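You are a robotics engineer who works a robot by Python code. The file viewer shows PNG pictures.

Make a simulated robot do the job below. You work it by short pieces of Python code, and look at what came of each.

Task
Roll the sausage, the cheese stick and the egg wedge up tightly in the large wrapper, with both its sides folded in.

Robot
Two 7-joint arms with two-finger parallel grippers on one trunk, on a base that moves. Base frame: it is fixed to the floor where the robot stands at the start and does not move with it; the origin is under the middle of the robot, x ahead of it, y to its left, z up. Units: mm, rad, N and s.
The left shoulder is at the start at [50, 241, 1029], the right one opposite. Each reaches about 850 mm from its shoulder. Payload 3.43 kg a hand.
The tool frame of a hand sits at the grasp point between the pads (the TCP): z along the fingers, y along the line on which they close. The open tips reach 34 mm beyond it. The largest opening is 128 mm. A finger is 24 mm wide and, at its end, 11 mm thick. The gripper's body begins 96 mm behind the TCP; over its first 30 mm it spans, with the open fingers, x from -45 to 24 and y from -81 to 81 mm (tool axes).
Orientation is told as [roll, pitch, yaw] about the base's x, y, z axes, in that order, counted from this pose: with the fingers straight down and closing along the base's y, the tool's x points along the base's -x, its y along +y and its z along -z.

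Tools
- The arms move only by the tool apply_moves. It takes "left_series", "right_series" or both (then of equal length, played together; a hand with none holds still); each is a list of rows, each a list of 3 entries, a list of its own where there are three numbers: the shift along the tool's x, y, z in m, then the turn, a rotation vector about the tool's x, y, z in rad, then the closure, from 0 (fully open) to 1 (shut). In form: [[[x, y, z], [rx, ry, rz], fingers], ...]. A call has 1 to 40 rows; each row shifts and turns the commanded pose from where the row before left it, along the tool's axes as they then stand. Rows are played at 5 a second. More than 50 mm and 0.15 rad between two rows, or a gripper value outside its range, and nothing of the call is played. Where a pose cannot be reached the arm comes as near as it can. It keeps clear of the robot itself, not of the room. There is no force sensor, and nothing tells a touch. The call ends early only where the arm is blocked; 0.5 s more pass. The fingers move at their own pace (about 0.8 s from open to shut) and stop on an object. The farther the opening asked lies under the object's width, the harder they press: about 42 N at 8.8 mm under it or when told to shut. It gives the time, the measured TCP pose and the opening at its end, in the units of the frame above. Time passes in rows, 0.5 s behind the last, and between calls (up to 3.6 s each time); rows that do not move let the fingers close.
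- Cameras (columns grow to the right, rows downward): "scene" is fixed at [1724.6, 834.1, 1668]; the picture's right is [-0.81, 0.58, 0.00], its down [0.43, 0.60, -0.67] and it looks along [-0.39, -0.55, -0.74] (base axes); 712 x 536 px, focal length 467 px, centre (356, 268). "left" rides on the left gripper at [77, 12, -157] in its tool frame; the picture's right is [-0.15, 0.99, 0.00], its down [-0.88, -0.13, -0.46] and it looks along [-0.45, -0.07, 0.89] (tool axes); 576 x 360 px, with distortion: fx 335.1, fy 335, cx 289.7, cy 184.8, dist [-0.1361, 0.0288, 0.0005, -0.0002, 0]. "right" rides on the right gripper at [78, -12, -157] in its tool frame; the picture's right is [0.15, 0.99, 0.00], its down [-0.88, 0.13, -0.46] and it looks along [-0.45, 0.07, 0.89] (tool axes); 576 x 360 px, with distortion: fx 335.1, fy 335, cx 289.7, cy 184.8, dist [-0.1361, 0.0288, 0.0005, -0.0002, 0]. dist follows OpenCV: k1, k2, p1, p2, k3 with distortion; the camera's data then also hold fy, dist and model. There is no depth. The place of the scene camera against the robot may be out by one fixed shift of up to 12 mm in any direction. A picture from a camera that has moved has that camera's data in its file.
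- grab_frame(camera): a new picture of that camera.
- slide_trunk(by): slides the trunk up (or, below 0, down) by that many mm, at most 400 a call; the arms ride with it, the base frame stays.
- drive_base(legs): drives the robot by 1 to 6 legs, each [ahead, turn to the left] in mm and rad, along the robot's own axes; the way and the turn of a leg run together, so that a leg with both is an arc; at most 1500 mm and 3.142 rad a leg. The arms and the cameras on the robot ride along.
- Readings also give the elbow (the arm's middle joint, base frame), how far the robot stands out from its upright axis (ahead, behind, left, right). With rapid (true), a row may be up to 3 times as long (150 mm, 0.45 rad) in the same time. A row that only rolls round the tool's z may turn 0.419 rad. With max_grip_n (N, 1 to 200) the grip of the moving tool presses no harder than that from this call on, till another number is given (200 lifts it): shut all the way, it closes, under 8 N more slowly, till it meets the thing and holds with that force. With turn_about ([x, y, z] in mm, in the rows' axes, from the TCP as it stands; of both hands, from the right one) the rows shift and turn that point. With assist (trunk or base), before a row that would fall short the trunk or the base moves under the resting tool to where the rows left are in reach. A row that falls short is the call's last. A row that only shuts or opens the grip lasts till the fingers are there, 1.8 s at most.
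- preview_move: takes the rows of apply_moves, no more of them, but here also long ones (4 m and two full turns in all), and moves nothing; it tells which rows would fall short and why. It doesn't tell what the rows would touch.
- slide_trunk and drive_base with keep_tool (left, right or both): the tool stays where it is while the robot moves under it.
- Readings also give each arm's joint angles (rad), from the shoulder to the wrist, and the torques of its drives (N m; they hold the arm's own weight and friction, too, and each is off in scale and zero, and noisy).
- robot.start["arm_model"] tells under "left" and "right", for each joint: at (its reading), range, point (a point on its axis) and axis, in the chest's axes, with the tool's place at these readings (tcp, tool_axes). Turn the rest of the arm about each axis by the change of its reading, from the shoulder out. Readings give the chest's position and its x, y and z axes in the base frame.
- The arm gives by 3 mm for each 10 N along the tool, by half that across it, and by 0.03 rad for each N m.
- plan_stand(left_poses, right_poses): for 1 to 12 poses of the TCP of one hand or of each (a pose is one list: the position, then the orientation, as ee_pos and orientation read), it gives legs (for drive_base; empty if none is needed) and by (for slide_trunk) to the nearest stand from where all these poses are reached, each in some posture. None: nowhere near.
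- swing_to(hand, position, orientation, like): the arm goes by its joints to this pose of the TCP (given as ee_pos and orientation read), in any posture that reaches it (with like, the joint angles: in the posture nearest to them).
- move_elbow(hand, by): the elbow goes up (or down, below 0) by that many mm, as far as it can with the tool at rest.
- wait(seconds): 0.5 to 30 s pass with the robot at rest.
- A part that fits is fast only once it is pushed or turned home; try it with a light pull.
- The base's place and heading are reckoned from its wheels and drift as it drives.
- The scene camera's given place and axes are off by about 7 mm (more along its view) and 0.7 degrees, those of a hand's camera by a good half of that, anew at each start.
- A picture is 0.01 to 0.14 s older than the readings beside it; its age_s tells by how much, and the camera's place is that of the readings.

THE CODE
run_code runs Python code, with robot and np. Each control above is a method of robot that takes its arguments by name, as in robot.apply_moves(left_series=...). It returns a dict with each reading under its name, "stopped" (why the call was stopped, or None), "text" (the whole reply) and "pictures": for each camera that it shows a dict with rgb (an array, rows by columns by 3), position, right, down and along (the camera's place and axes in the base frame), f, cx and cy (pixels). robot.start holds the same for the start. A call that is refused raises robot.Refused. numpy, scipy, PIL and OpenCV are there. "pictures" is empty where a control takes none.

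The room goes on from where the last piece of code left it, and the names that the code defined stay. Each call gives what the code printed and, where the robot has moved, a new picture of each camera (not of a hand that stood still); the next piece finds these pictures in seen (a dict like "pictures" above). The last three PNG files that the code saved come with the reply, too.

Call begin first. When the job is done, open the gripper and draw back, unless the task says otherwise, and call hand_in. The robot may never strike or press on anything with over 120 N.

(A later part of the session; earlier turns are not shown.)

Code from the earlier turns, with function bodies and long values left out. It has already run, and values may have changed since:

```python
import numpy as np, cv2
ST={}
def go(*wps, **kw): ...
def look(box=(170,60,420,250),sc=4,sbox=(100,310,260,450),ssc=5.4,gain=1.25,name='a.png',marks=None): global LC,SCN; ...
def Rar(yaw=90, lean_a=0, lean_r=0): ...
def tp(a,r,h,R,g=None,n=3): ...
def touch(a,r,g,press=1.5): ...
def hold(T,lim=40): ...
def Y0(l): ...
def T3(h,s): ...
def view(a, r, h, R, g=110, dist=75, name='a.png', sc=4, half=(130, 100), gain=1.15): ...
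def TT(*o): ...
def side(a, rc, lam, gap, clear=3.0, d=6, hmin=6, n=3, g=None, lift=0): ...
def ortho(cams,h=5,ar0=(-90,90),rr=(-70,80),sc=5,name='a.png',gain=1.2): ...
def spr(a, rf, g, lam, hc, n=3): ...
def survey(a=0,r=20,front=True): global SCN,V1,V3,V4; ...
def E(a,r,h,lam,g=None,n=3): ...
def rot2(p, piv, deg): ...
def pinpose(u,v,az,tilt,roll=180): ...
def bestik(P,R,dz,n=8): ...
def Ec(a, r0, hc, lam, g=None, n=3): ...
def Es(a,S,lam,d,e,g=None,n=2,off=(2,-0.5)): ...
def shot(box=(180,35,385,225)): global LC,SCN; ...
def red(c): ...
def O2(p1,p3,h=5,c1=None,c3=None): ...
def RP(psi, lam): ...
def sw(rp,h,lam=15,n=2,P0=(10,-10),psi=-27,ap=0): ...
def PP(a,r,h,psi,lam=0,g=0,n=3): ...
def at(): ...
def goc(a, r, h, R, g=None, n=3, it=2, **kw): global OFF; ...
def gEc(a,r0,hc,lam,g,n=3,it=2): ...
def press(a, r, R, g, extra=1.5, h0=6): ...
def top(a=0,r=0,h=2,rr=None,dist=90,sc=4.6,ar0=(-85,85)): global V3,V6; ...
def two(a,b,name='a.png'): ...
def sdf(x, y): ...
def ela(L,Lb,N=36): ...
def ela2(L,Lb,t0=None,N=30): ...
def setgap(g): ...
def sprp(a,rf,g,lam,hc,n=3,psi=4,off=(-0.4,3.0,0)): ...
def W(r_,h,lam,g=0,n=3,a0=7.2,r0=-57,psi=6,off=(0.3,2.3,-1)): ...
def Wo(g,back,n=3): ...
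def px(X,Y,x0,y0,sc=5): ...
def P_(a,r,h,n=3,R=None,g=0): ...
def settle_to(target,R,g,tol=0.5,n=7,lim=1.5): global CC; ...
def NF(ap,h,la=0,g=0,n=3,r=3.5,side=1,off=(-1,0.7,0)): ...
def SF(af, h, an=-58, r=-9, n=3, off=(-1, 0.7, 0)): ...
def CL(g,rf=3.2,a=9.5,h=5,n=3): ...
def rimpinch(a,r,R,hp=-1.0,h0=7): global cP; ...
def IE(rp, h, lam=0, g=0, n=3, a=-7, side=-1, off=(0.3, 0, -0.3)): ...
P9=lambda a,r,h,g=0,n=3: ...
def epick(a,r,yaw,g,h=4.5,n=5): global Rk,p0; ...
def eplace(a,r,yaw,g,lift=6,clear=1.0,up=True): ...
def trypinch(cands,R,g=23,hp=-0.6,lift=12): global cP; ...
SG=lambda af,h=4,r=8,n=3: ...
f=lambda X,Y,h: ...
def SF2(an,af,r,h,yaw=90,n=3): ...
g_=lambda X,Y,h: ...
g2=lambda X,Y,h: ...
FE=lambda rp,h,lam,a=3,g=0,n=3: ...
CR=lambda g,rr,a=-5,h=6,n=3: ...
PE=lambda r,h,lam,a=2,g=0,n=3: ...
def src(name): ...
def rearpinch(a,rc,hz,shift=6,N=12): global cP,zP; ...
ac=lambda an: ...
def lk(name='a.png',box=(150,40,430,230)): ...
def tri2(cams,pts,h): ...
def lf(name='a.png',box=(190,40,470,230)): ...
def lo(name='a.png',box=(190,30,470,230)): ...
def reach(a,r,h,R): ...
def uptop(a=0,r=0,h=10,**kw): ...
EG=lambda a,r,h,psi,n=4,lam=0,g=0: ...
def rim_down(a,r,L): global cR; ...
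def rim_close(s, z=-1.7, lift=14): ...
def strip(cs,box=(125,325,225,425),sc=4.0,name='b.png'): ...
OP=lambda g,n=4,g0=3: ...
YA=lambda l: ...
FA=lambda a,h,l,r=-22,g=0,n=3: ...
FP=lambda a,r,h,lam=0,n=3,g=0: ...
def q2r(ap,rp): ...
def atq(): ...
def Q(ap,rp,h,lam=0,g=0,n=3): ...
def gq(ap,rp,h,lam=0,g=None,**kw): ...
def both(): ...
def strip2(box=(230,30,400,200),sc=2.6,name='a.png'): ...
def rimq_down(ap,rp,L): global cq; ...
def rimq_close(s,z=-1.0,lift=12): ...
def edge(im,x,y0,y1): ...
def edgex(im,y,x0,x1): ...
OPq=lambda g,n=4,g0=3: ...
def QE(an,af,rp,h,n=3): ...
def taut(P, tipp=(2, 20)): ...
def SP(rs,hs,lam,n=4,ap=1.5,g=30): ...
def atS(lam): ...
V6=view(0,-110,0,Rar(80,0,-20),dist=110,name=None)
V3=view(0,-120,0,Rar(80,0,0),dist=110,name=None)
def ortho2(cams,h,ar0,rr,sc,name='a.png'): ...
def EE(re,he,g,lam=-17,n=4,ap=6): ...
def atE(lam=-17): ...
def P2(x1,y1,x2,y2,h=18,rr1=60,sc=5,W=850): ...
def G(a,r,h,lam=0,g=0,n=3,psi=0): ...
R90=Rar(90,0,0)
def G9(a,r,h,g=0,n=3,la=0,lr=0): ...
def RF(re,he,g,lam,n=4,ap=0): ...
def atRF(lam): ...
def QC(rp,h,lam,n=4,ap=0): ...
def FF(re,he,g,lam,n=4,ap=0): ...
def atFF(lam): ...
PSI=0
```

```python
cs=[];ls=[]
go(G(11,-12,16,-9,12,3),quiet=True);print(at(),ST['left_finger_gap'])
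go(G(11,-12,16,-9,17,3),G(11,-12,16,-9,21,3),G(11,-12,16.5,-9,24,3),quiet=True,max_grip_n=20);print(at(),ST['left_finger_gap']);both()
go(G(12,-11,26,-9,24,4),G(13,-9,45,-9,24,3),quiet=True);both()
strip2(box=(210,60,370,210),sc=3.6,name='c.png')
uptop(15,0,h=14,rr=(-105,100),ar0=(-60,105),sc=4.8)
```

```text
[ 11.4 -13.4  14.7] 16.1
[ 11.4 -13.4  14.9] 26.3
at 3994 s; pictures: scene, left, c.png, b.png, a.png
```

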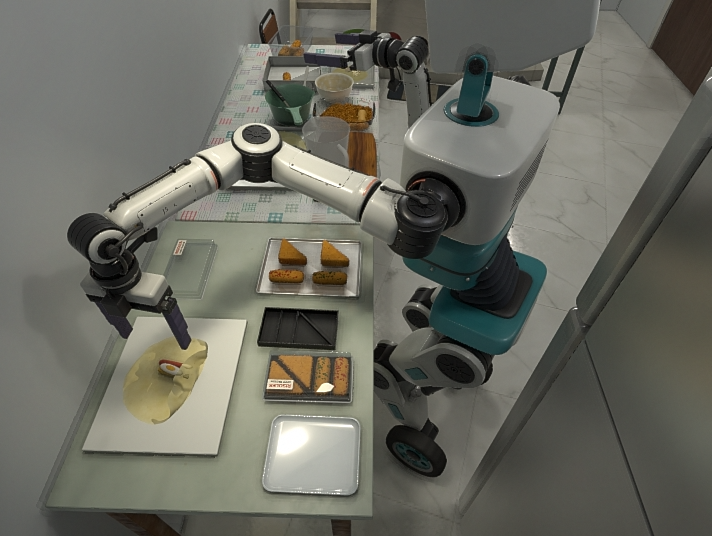

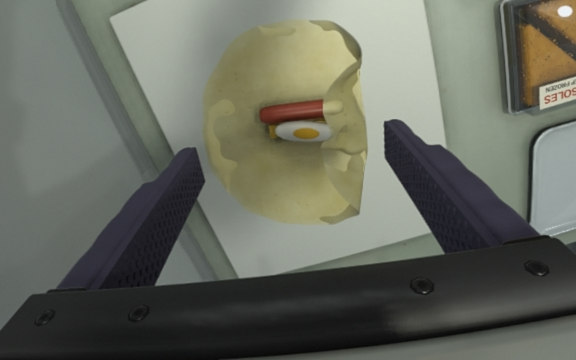

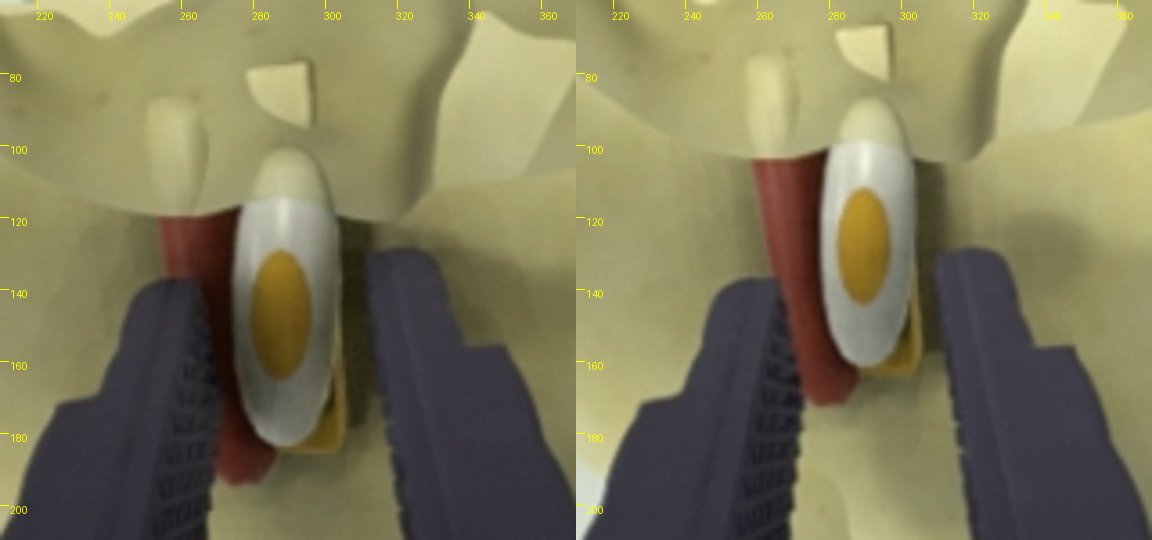

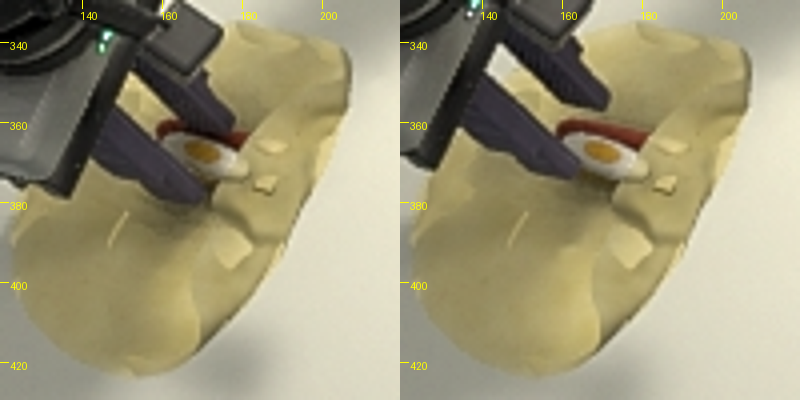

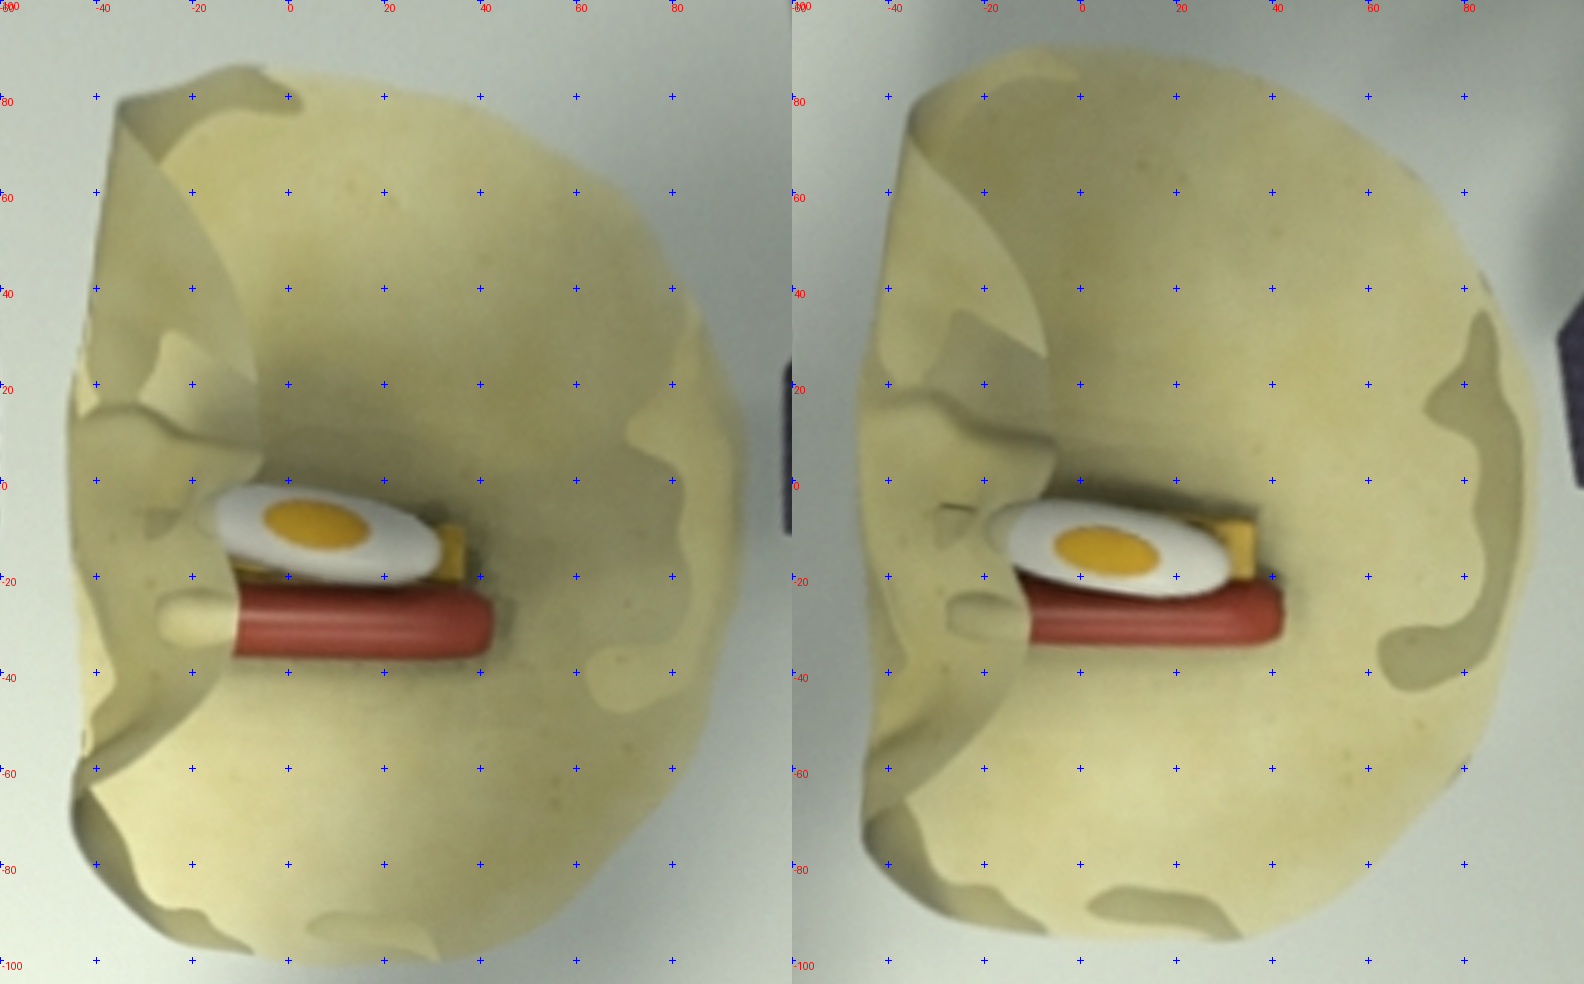

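```python
print(np.round(RP(90,0)-Rar(90,0,0),3).max())
ortho([V3,V6],h=1,ar0=(50,120),rr=(-40,40),sc=8,name='c.png')
O=np.array([0.,0.]);PSI=90
rimq_down(-1,-(99-3.5),3)
look(box=(220,70,370,210),sc=5,sbox=(100,340,200,430),ssc=7)
print(ST['left_elbow'])
```

```text
0.0
gap set 23.1
at [96.4 -1.9 16.9] off [1.8 2.5 2. ] gap 23.1
 q [ -1.9 -96.4  16.9]
at [95.3  0.2  6.3] off [0.8 3.2 1.9] gap 23.1
 q [  0.2 -95.3   6.3]
[1529.8, 205.1, 1093.7]
at 4000 s; pictures: scene, left, c.png, a.png
```

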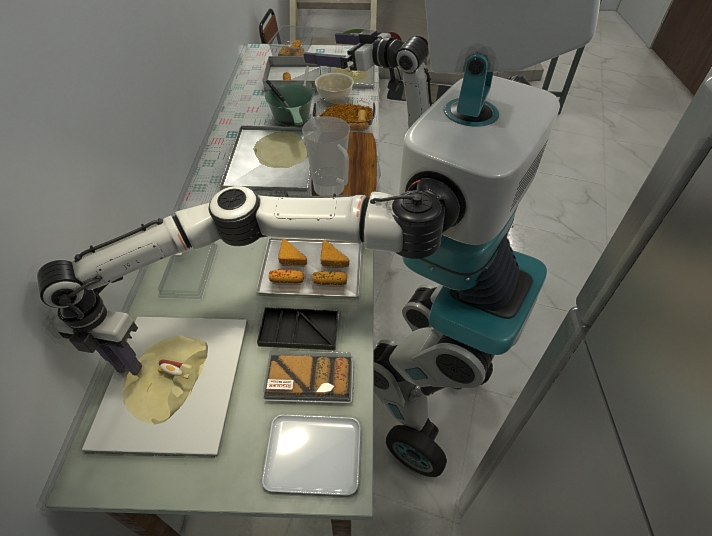

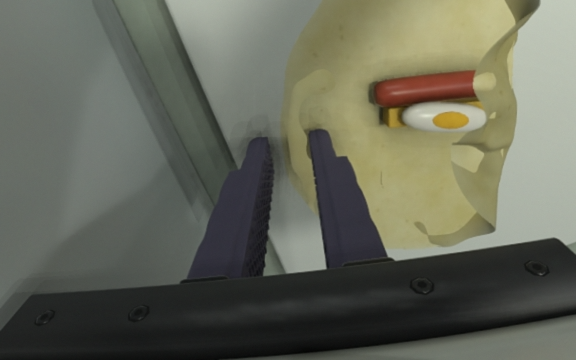

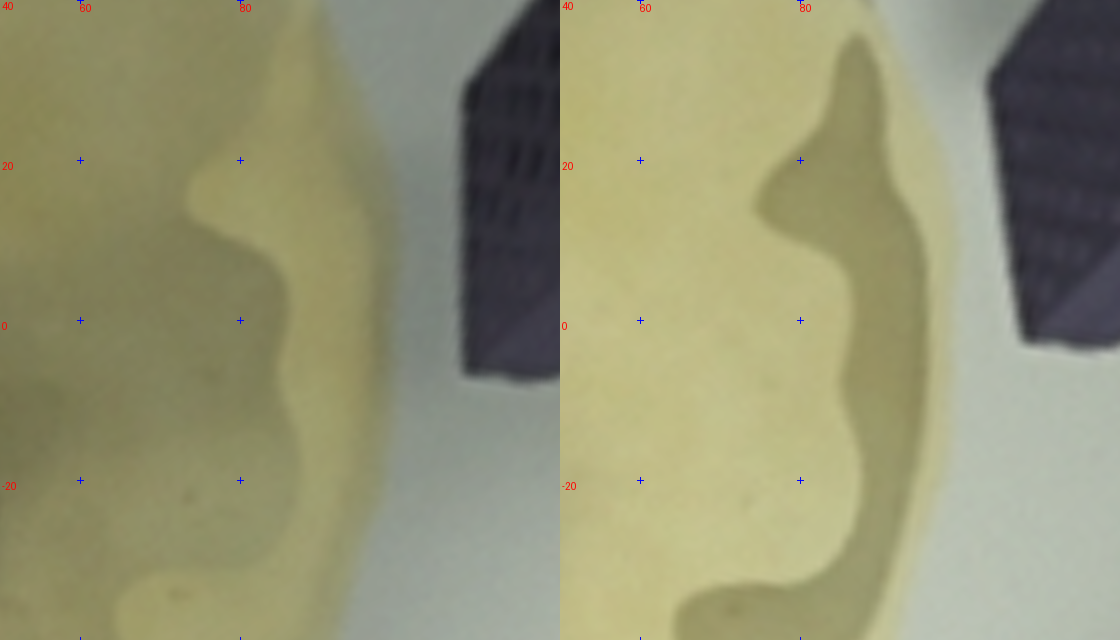

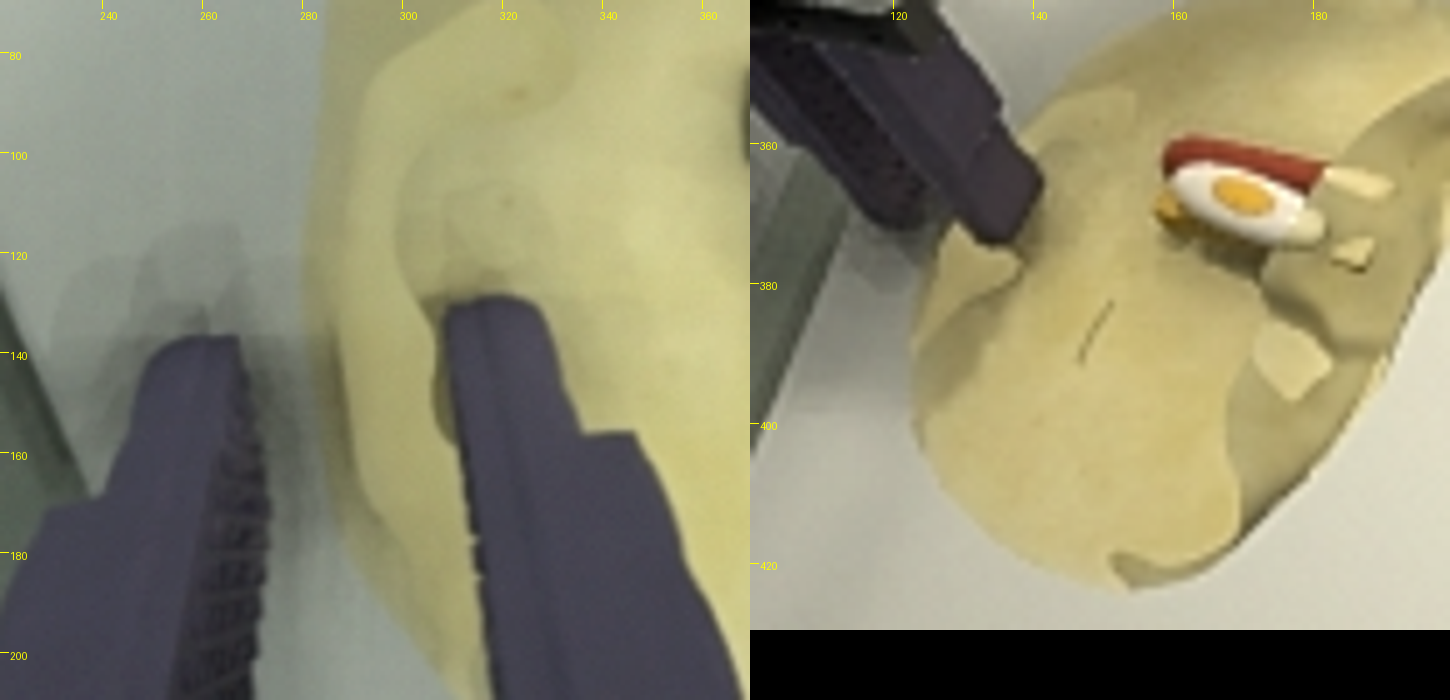

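```python
rimq_close(1,z=-2)
look(box=(220,70,420,210),sc=4,sbox=(100,340,200,430),ssc=7)
```

```text
down [ -1.8 -95.5  -0.4]
shut [ -1.2 -87.    0.2] 1.9
up [ -0.8 -84.1  11.2] 1.9
at 4007 s; pictures: scene, left, a.png
```

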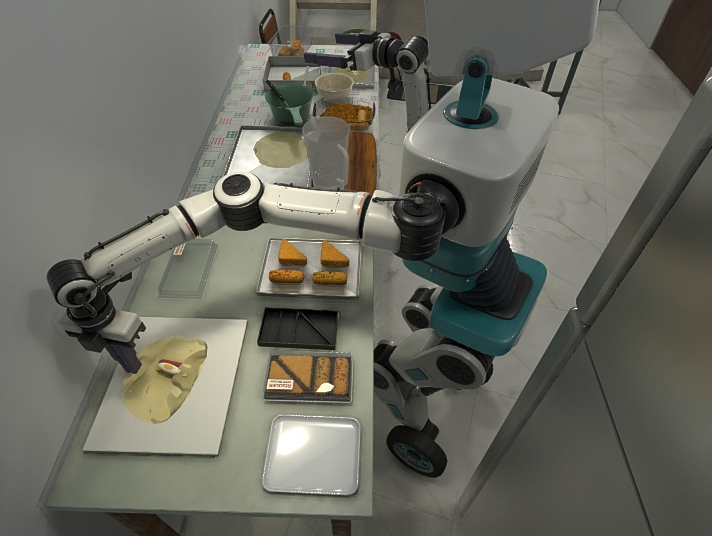

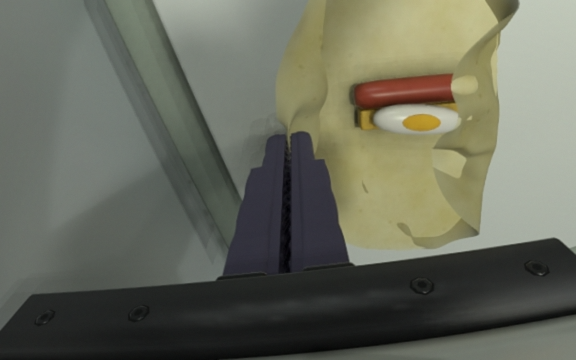

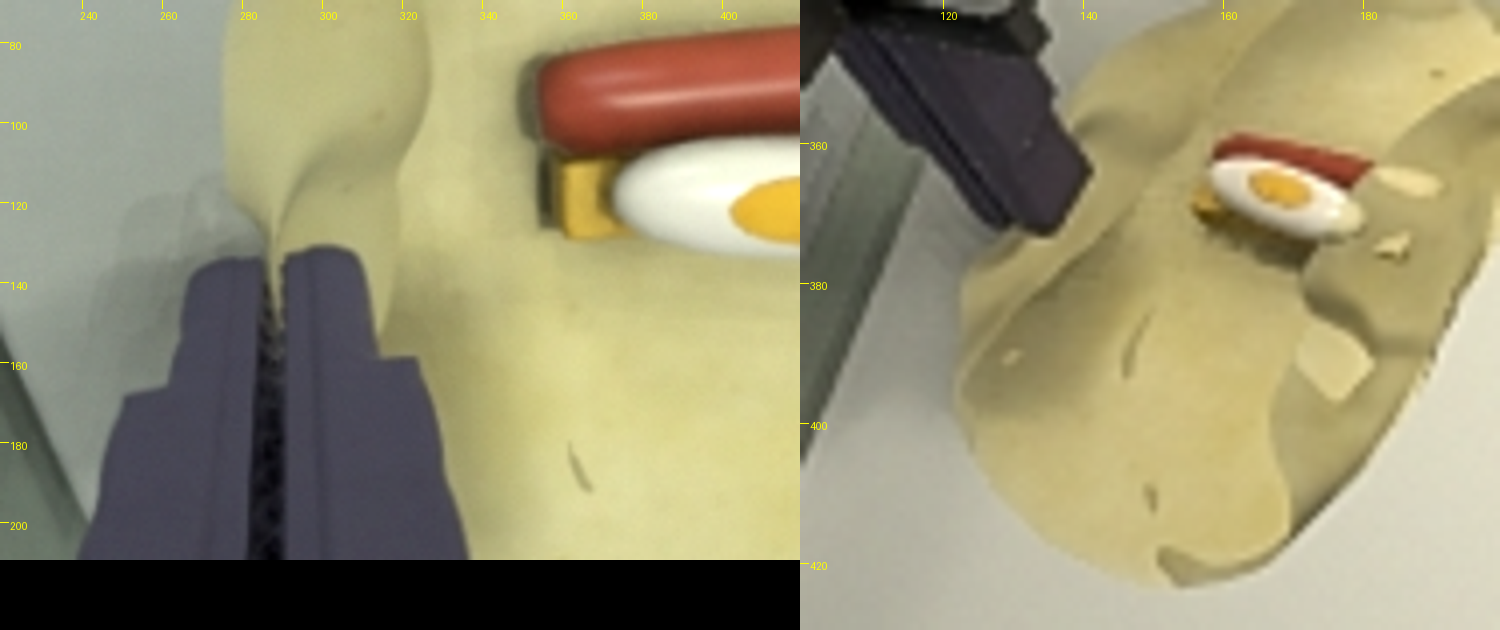

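```python
cs=[];ls=[]
def SF(a,h,lam=0,g=0,n=3,r=-1): return Q(r,-a,h,lam,g,n)
go(SF(87,22,-2),SF(79,35,-5),SF(66,45,-9),SF(50,50,-12),quiet=True,max_grip_n=15);print(at(),ST['left_finger_gap']);both()
go(SF(36,48,-15),SF(24,40,-15),quiet=True);print(at(),ST['left_finger_gap']);both()
go(SF(16,32,-12),SF(13,28,-8),quiet=True);print(at(),ST['left_finger_gap']);both()
strip2(box=(170,10,400,260),sc=2.5)
print(ST['left_elbow'])
```

```text
[49.7 -0.3 49.5] 1.8
[24.8 -1.3 40.1] 1.8
[14.2 -2.4 28.2] 1.8
[1458.3, 148.8, 1134.3]
at 4013 s; pictures: scene, left, a.png, b.png
```

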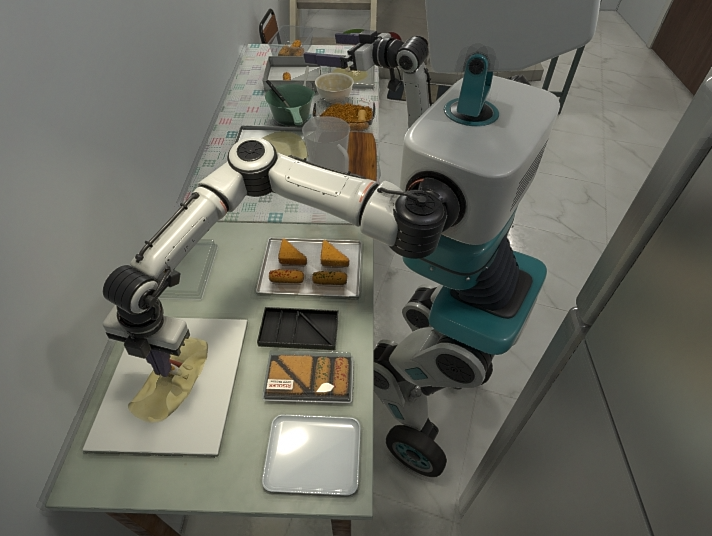

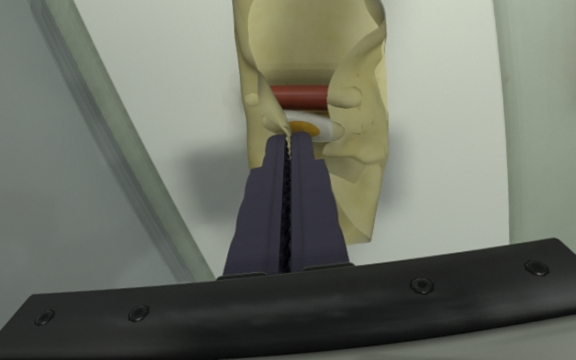

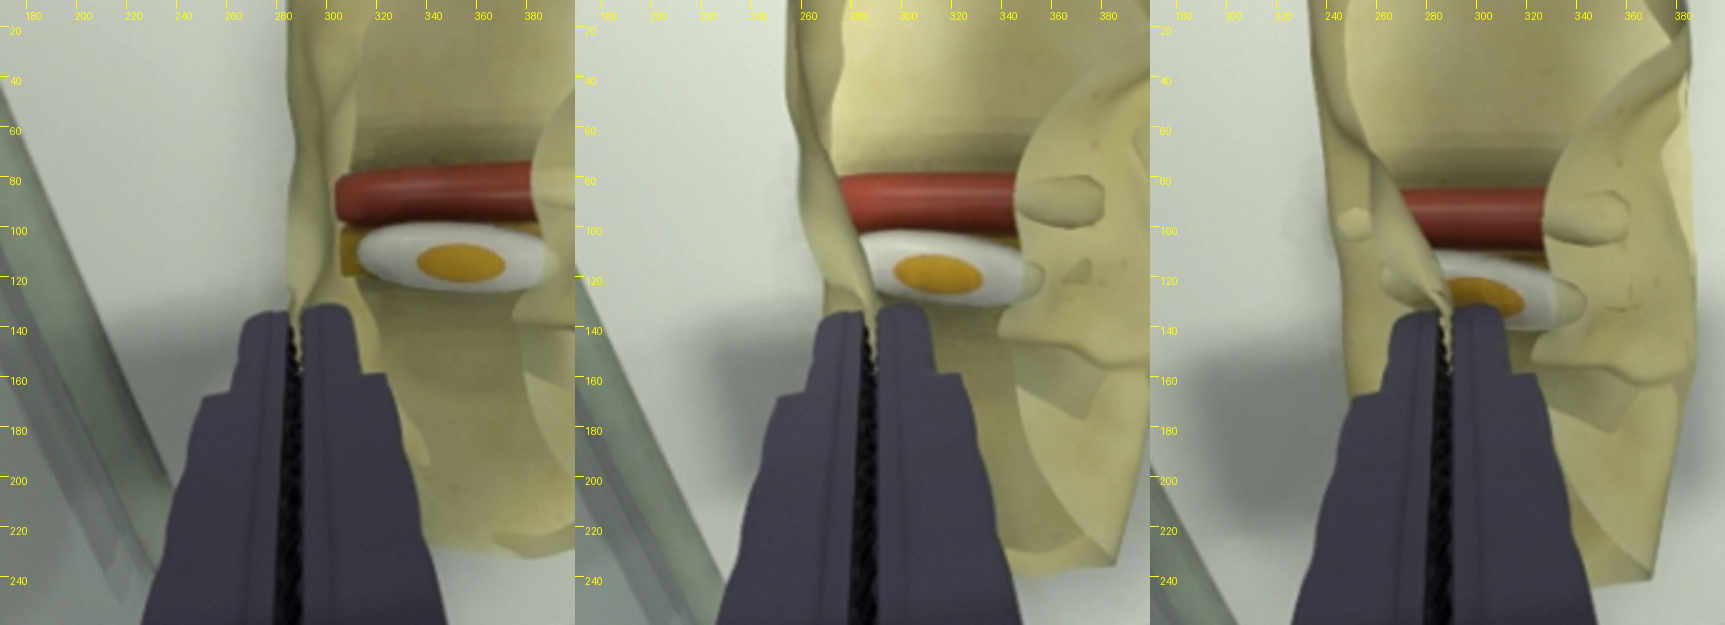

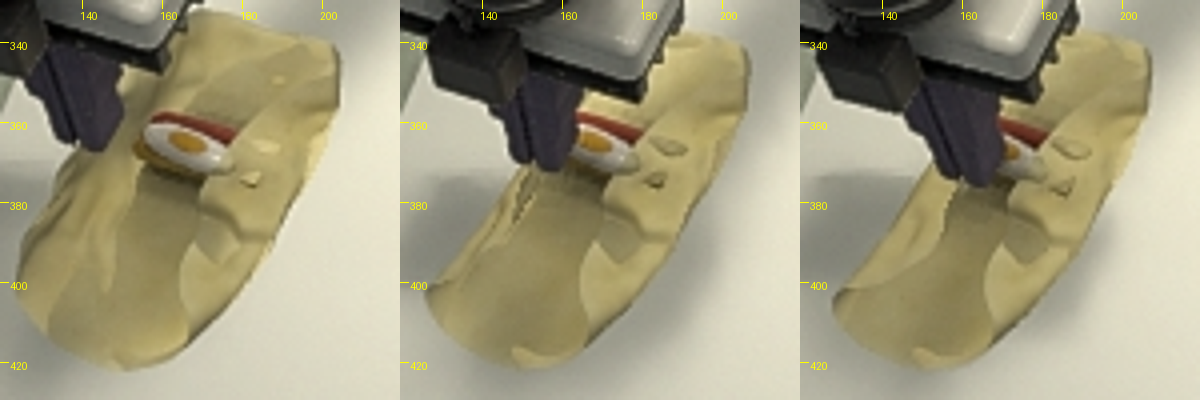

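```python
cs=[];ls=[]
go(SF(10,26,-5,r=-5,n=4),quiet=True);print(at(),ST['left_finger_gap']);both()
go(SF(5,26,-3,12,r=-5,n=4),SF(5,26,-3,12,r=-5,n=3),quiet=True,max_grip_n=200);print(at(),ST['left_finger_gap']);both()
go(SF(5,34,-3,12,r=-5,n=4),quiet=True);print(at(),ST['left_finger_gap']);both()
strip2(box=(170,0,400,260),sc=2.5)
```

```text
[11.4 -5.9 27.4] 1.9
[ 5.1 -5.5 27.2] 11.5
[ 3.5 -5.1 35.5] 11.5
at 4017 s; pictures: scene, left, a.png, b.png
```

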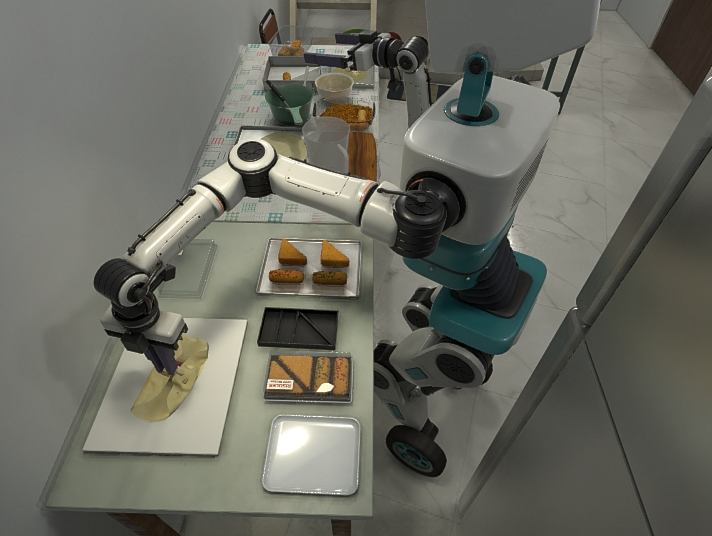

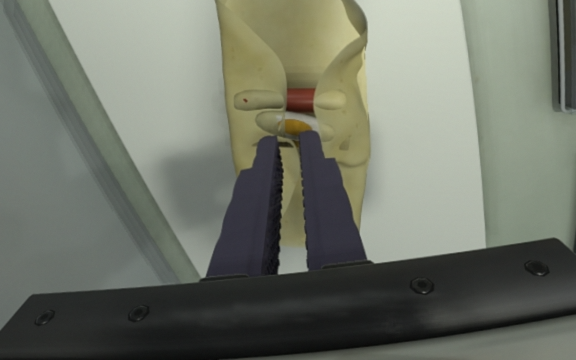

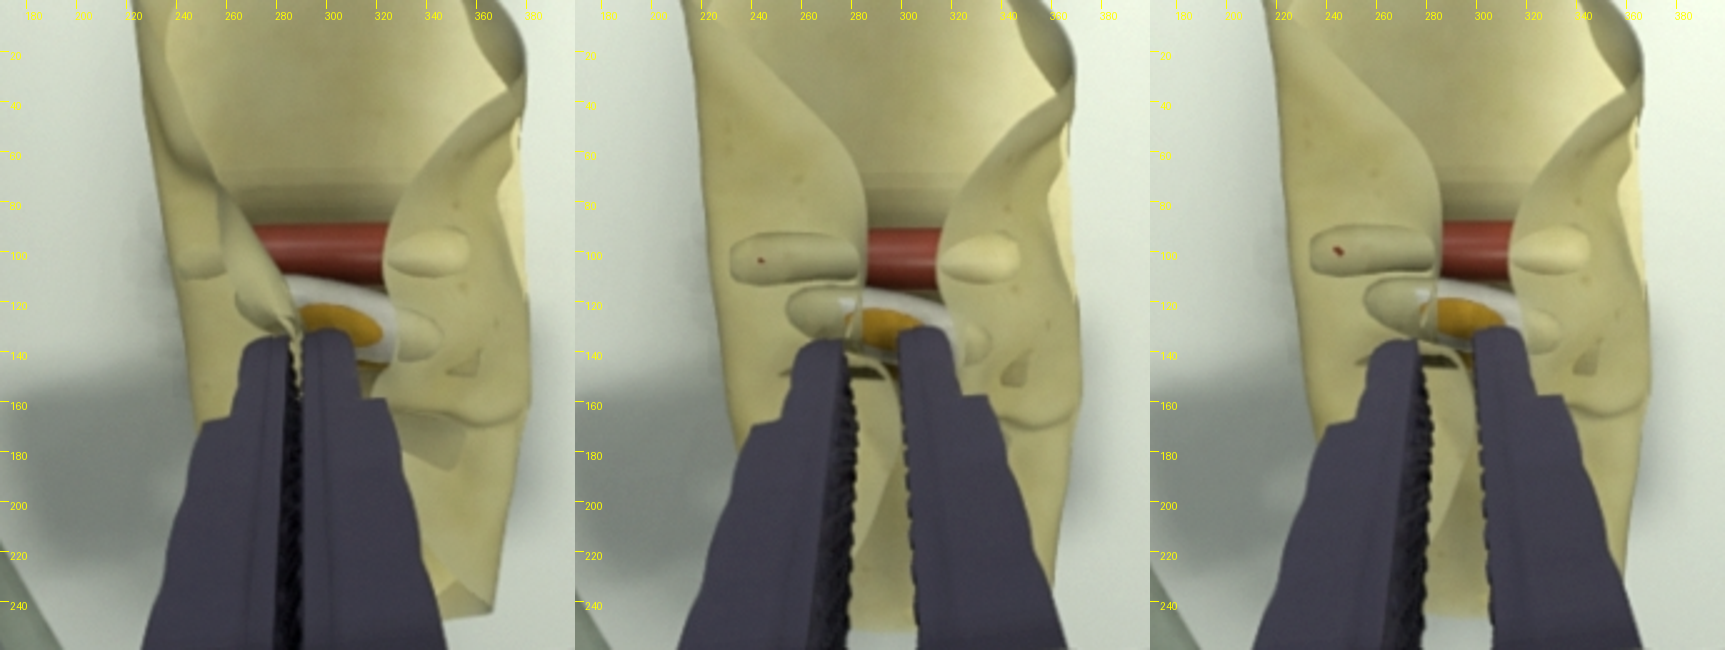

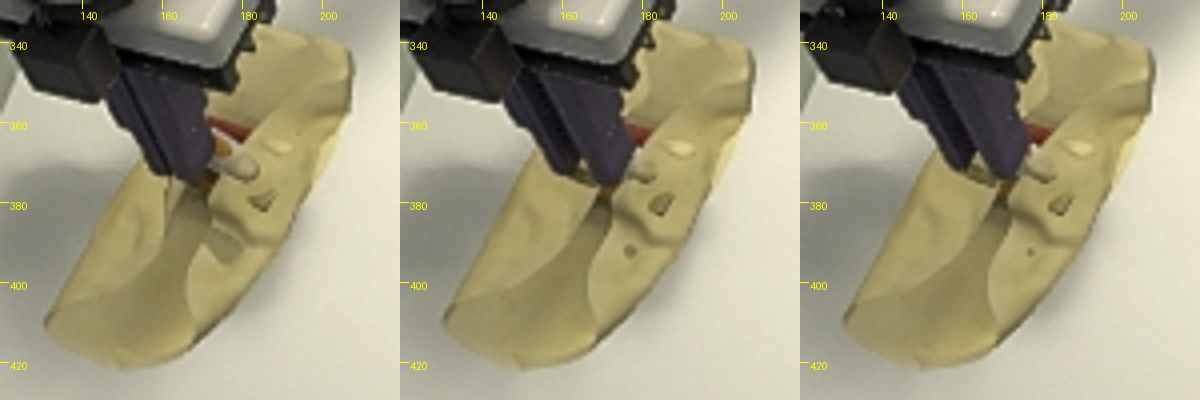

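```python
go(SF(5,60,0,12,r=-5,n=4),quiet=True)
uptop(5,0,h=10,rr=(-110,105),ar0=(-70,75),sc=4.6)
```

```text
at 4023 s; pictures: scene, left, a.png
```

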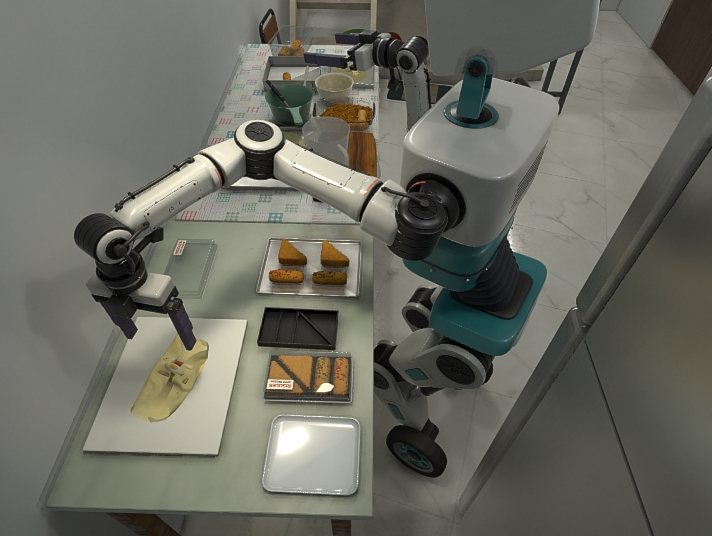

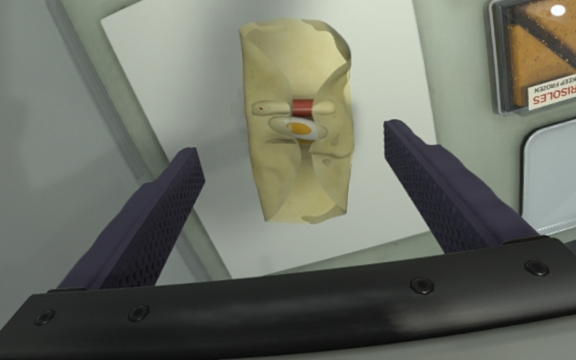

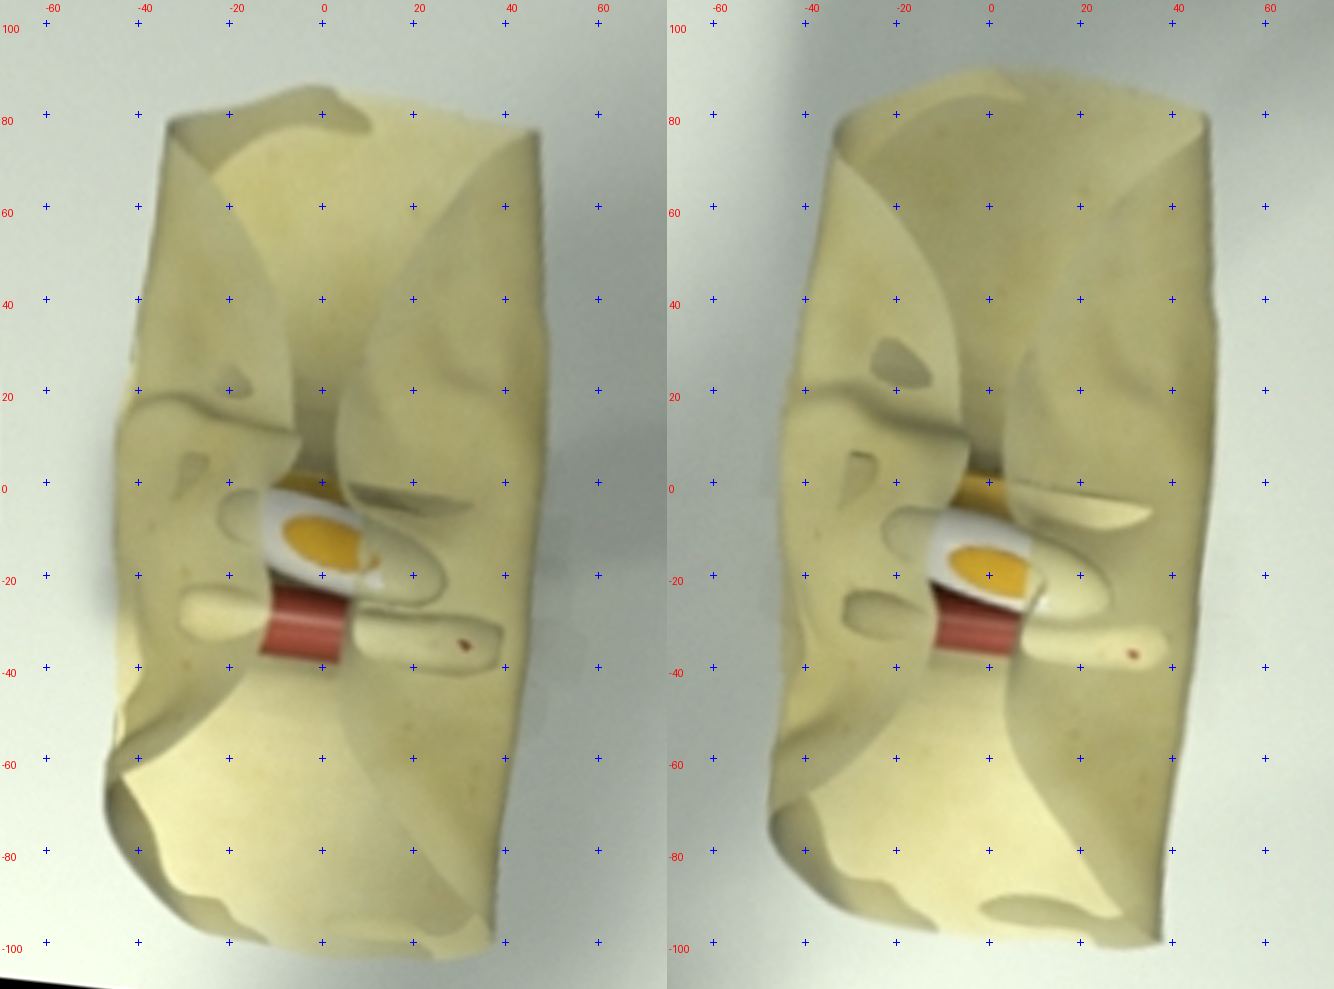

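```python
O=np.array([-4.,-18.]);PSI=-6
go(tp(-4,-18,75,R90,56,4),quiet=True)
go(tp(-4,-18,55,RP(PSI,0),52,5),quiet=True,astep=0.14);print(ST['left_elbow'])
setgap(52)
gq(0,0,34,0,52,n=3,it=2)
gq(0,0,20,0,52,n=3,it=2)
cs=[];ls=[];both()
go(Q(0,0,10,0,52,4),Q(0,0,5,0,52,4),quiet=True);print(atq());both()
go(Q(0,-1,5,0,42,5),Q(0,-1,5,0,42,2),quiet=True,max_grip_n=4);print(atq(),ST['left_finger_gap']);both()
strip2(box=(210,60,380,230),sc=3.4)
```

```text
[1452.9, 152.6, 1167.5]
gap set 52.8
at [ -4.9 -16.3  35.9] off [-1.1  4.3  4.4] gap 52.8
 q [-1.1  1.6 35.9]
at [ -4.  -18.3  19.9] off [1.  2.8 3.3] gap 52.8
 q [ 0.  -0.3 19.9]
[-0.5  0.9  4.7]
[-0.1  0.1  3.2] 40.6
at 4036 s; pictures: scene, left, a.png, b.png
```

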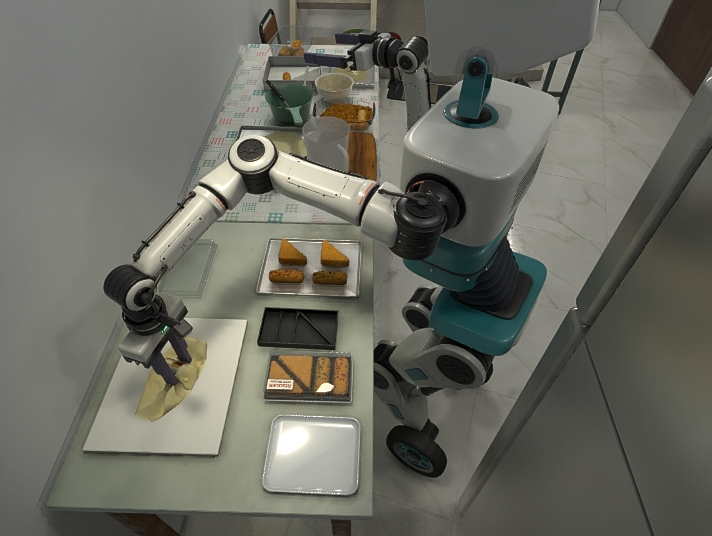

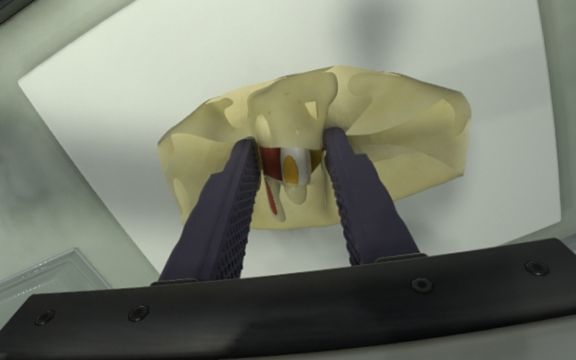

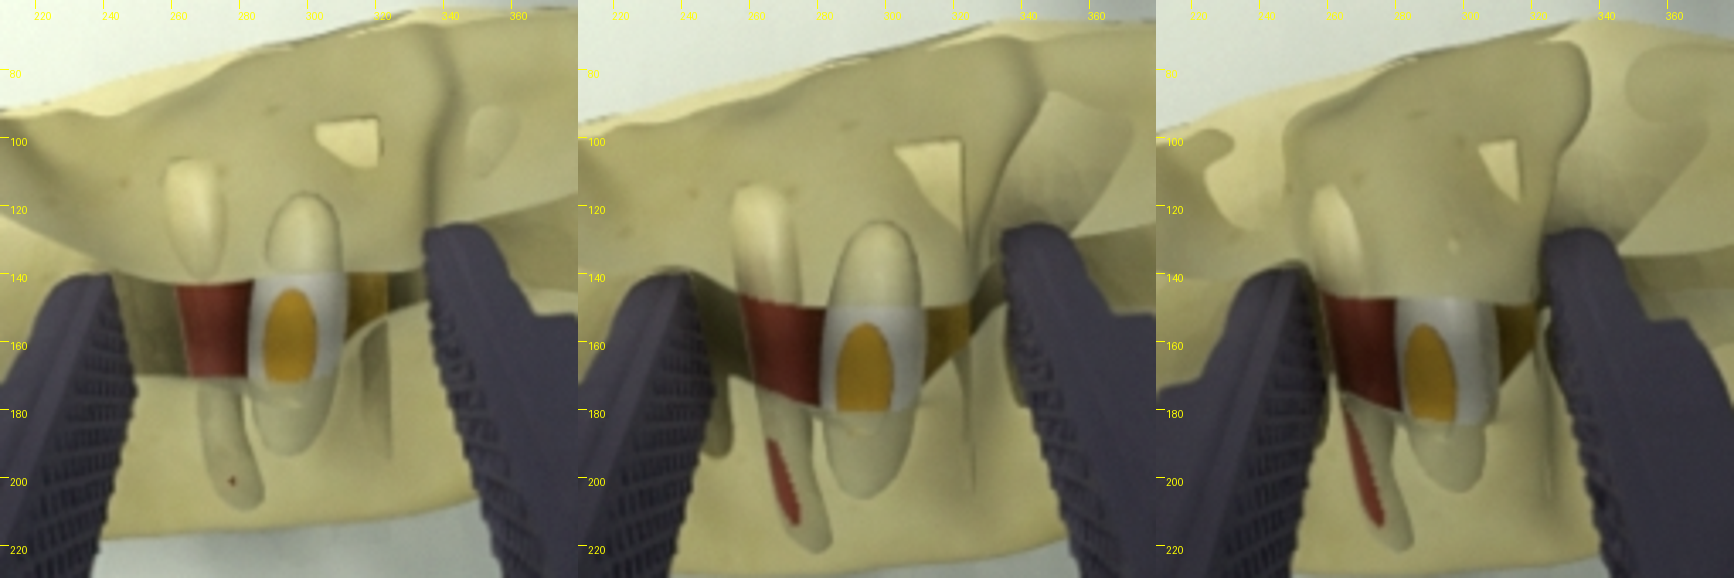

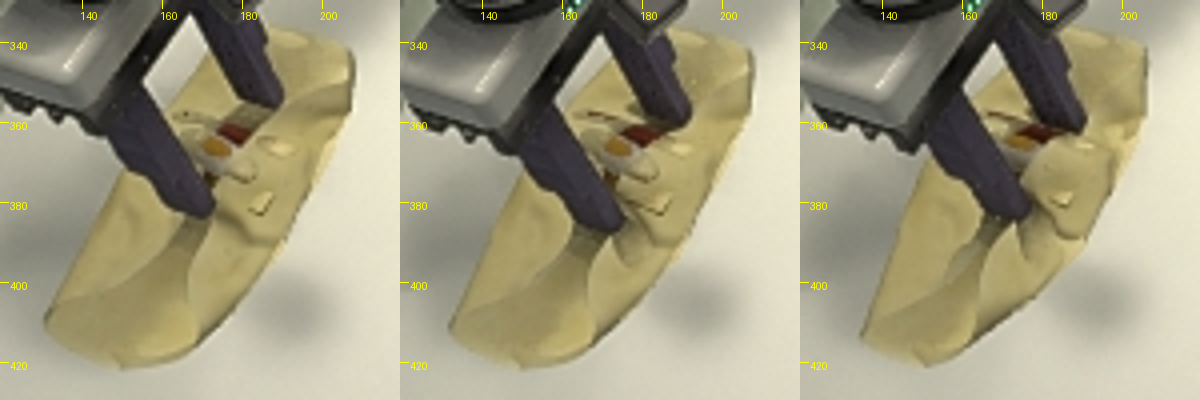

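```python
cs=[];ls=[]
go(Q(0,-1.5,6,0,35,5),Q(0,-1.5,6,0,35,2),quiet=True,max_grip_n=5);print(atq(),ST['left_finger_gap']);both()
go(Q(0,-2,6,0,29,5),Q(0,-2,6,0,29,3),quiet=True,max_grip_n=5);print(atq(),ST['left_finger_gap']);both()
strip2(box=(210,60,380,230),sc=4.4)
```

```text
[-1.9 -0.8  5.1] 34.7
[-0.1 -2.5  6.4] 28.5
at 4048 s; pictures: scene, left, a.png, b.png
```

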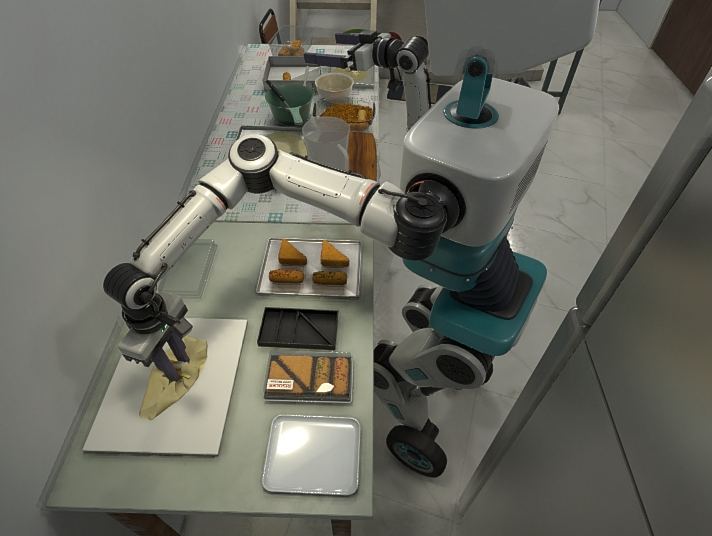

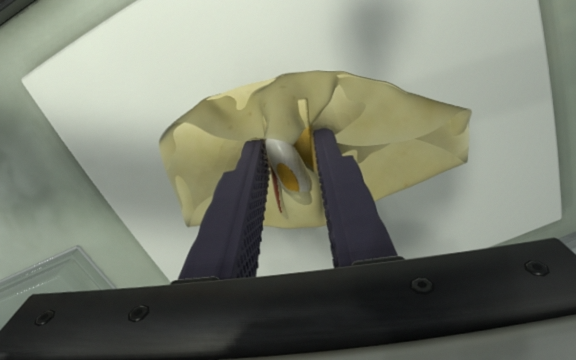

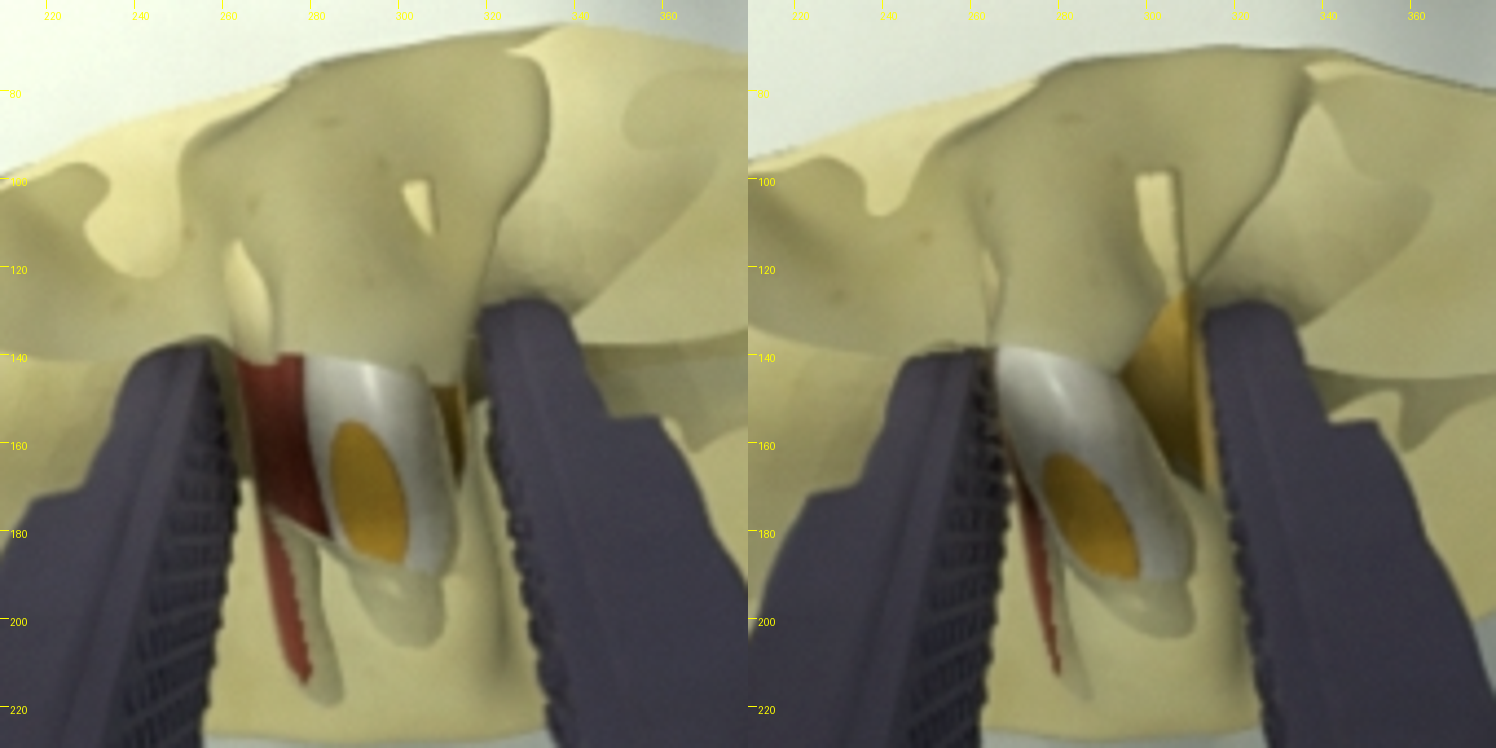

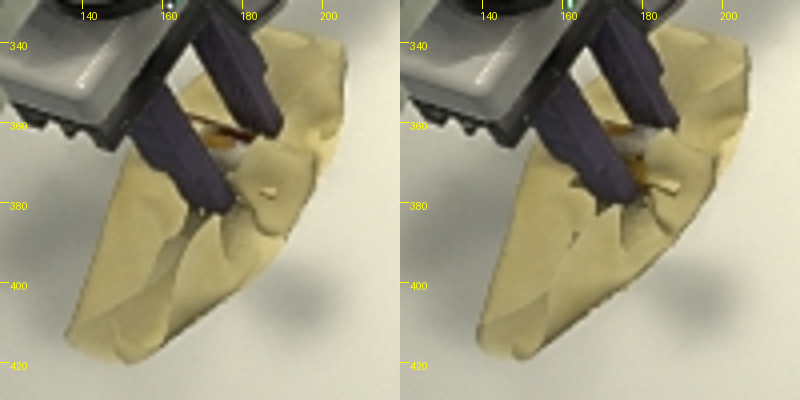

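```python
cs=[];ls=[]
go(Q(0,-1.5,5,0,36,4),Q(0,0,4.5,0,44,4),Q(0,1,4.5,0,52,4),Q(0,1,4.5,0,52,2),quiet=True,max_grip_n=200);print(atq(),ST['left_finger_gap']);both()
go(Q(0,1,20,0,52,4),Q(0,1,50,0,52,3),quiet=True);both()
strip2(box=(190,60,400,230),sc=4,name='c.png')
uptop(5,0,h=10,rr=(-110,105),ar0=(-70,75),sc=4.6)
```

```text
[-0.5  1.1  5. ] 52.4
at 4071 s; pictures: scene, left, c.png, b.png, a.png
```

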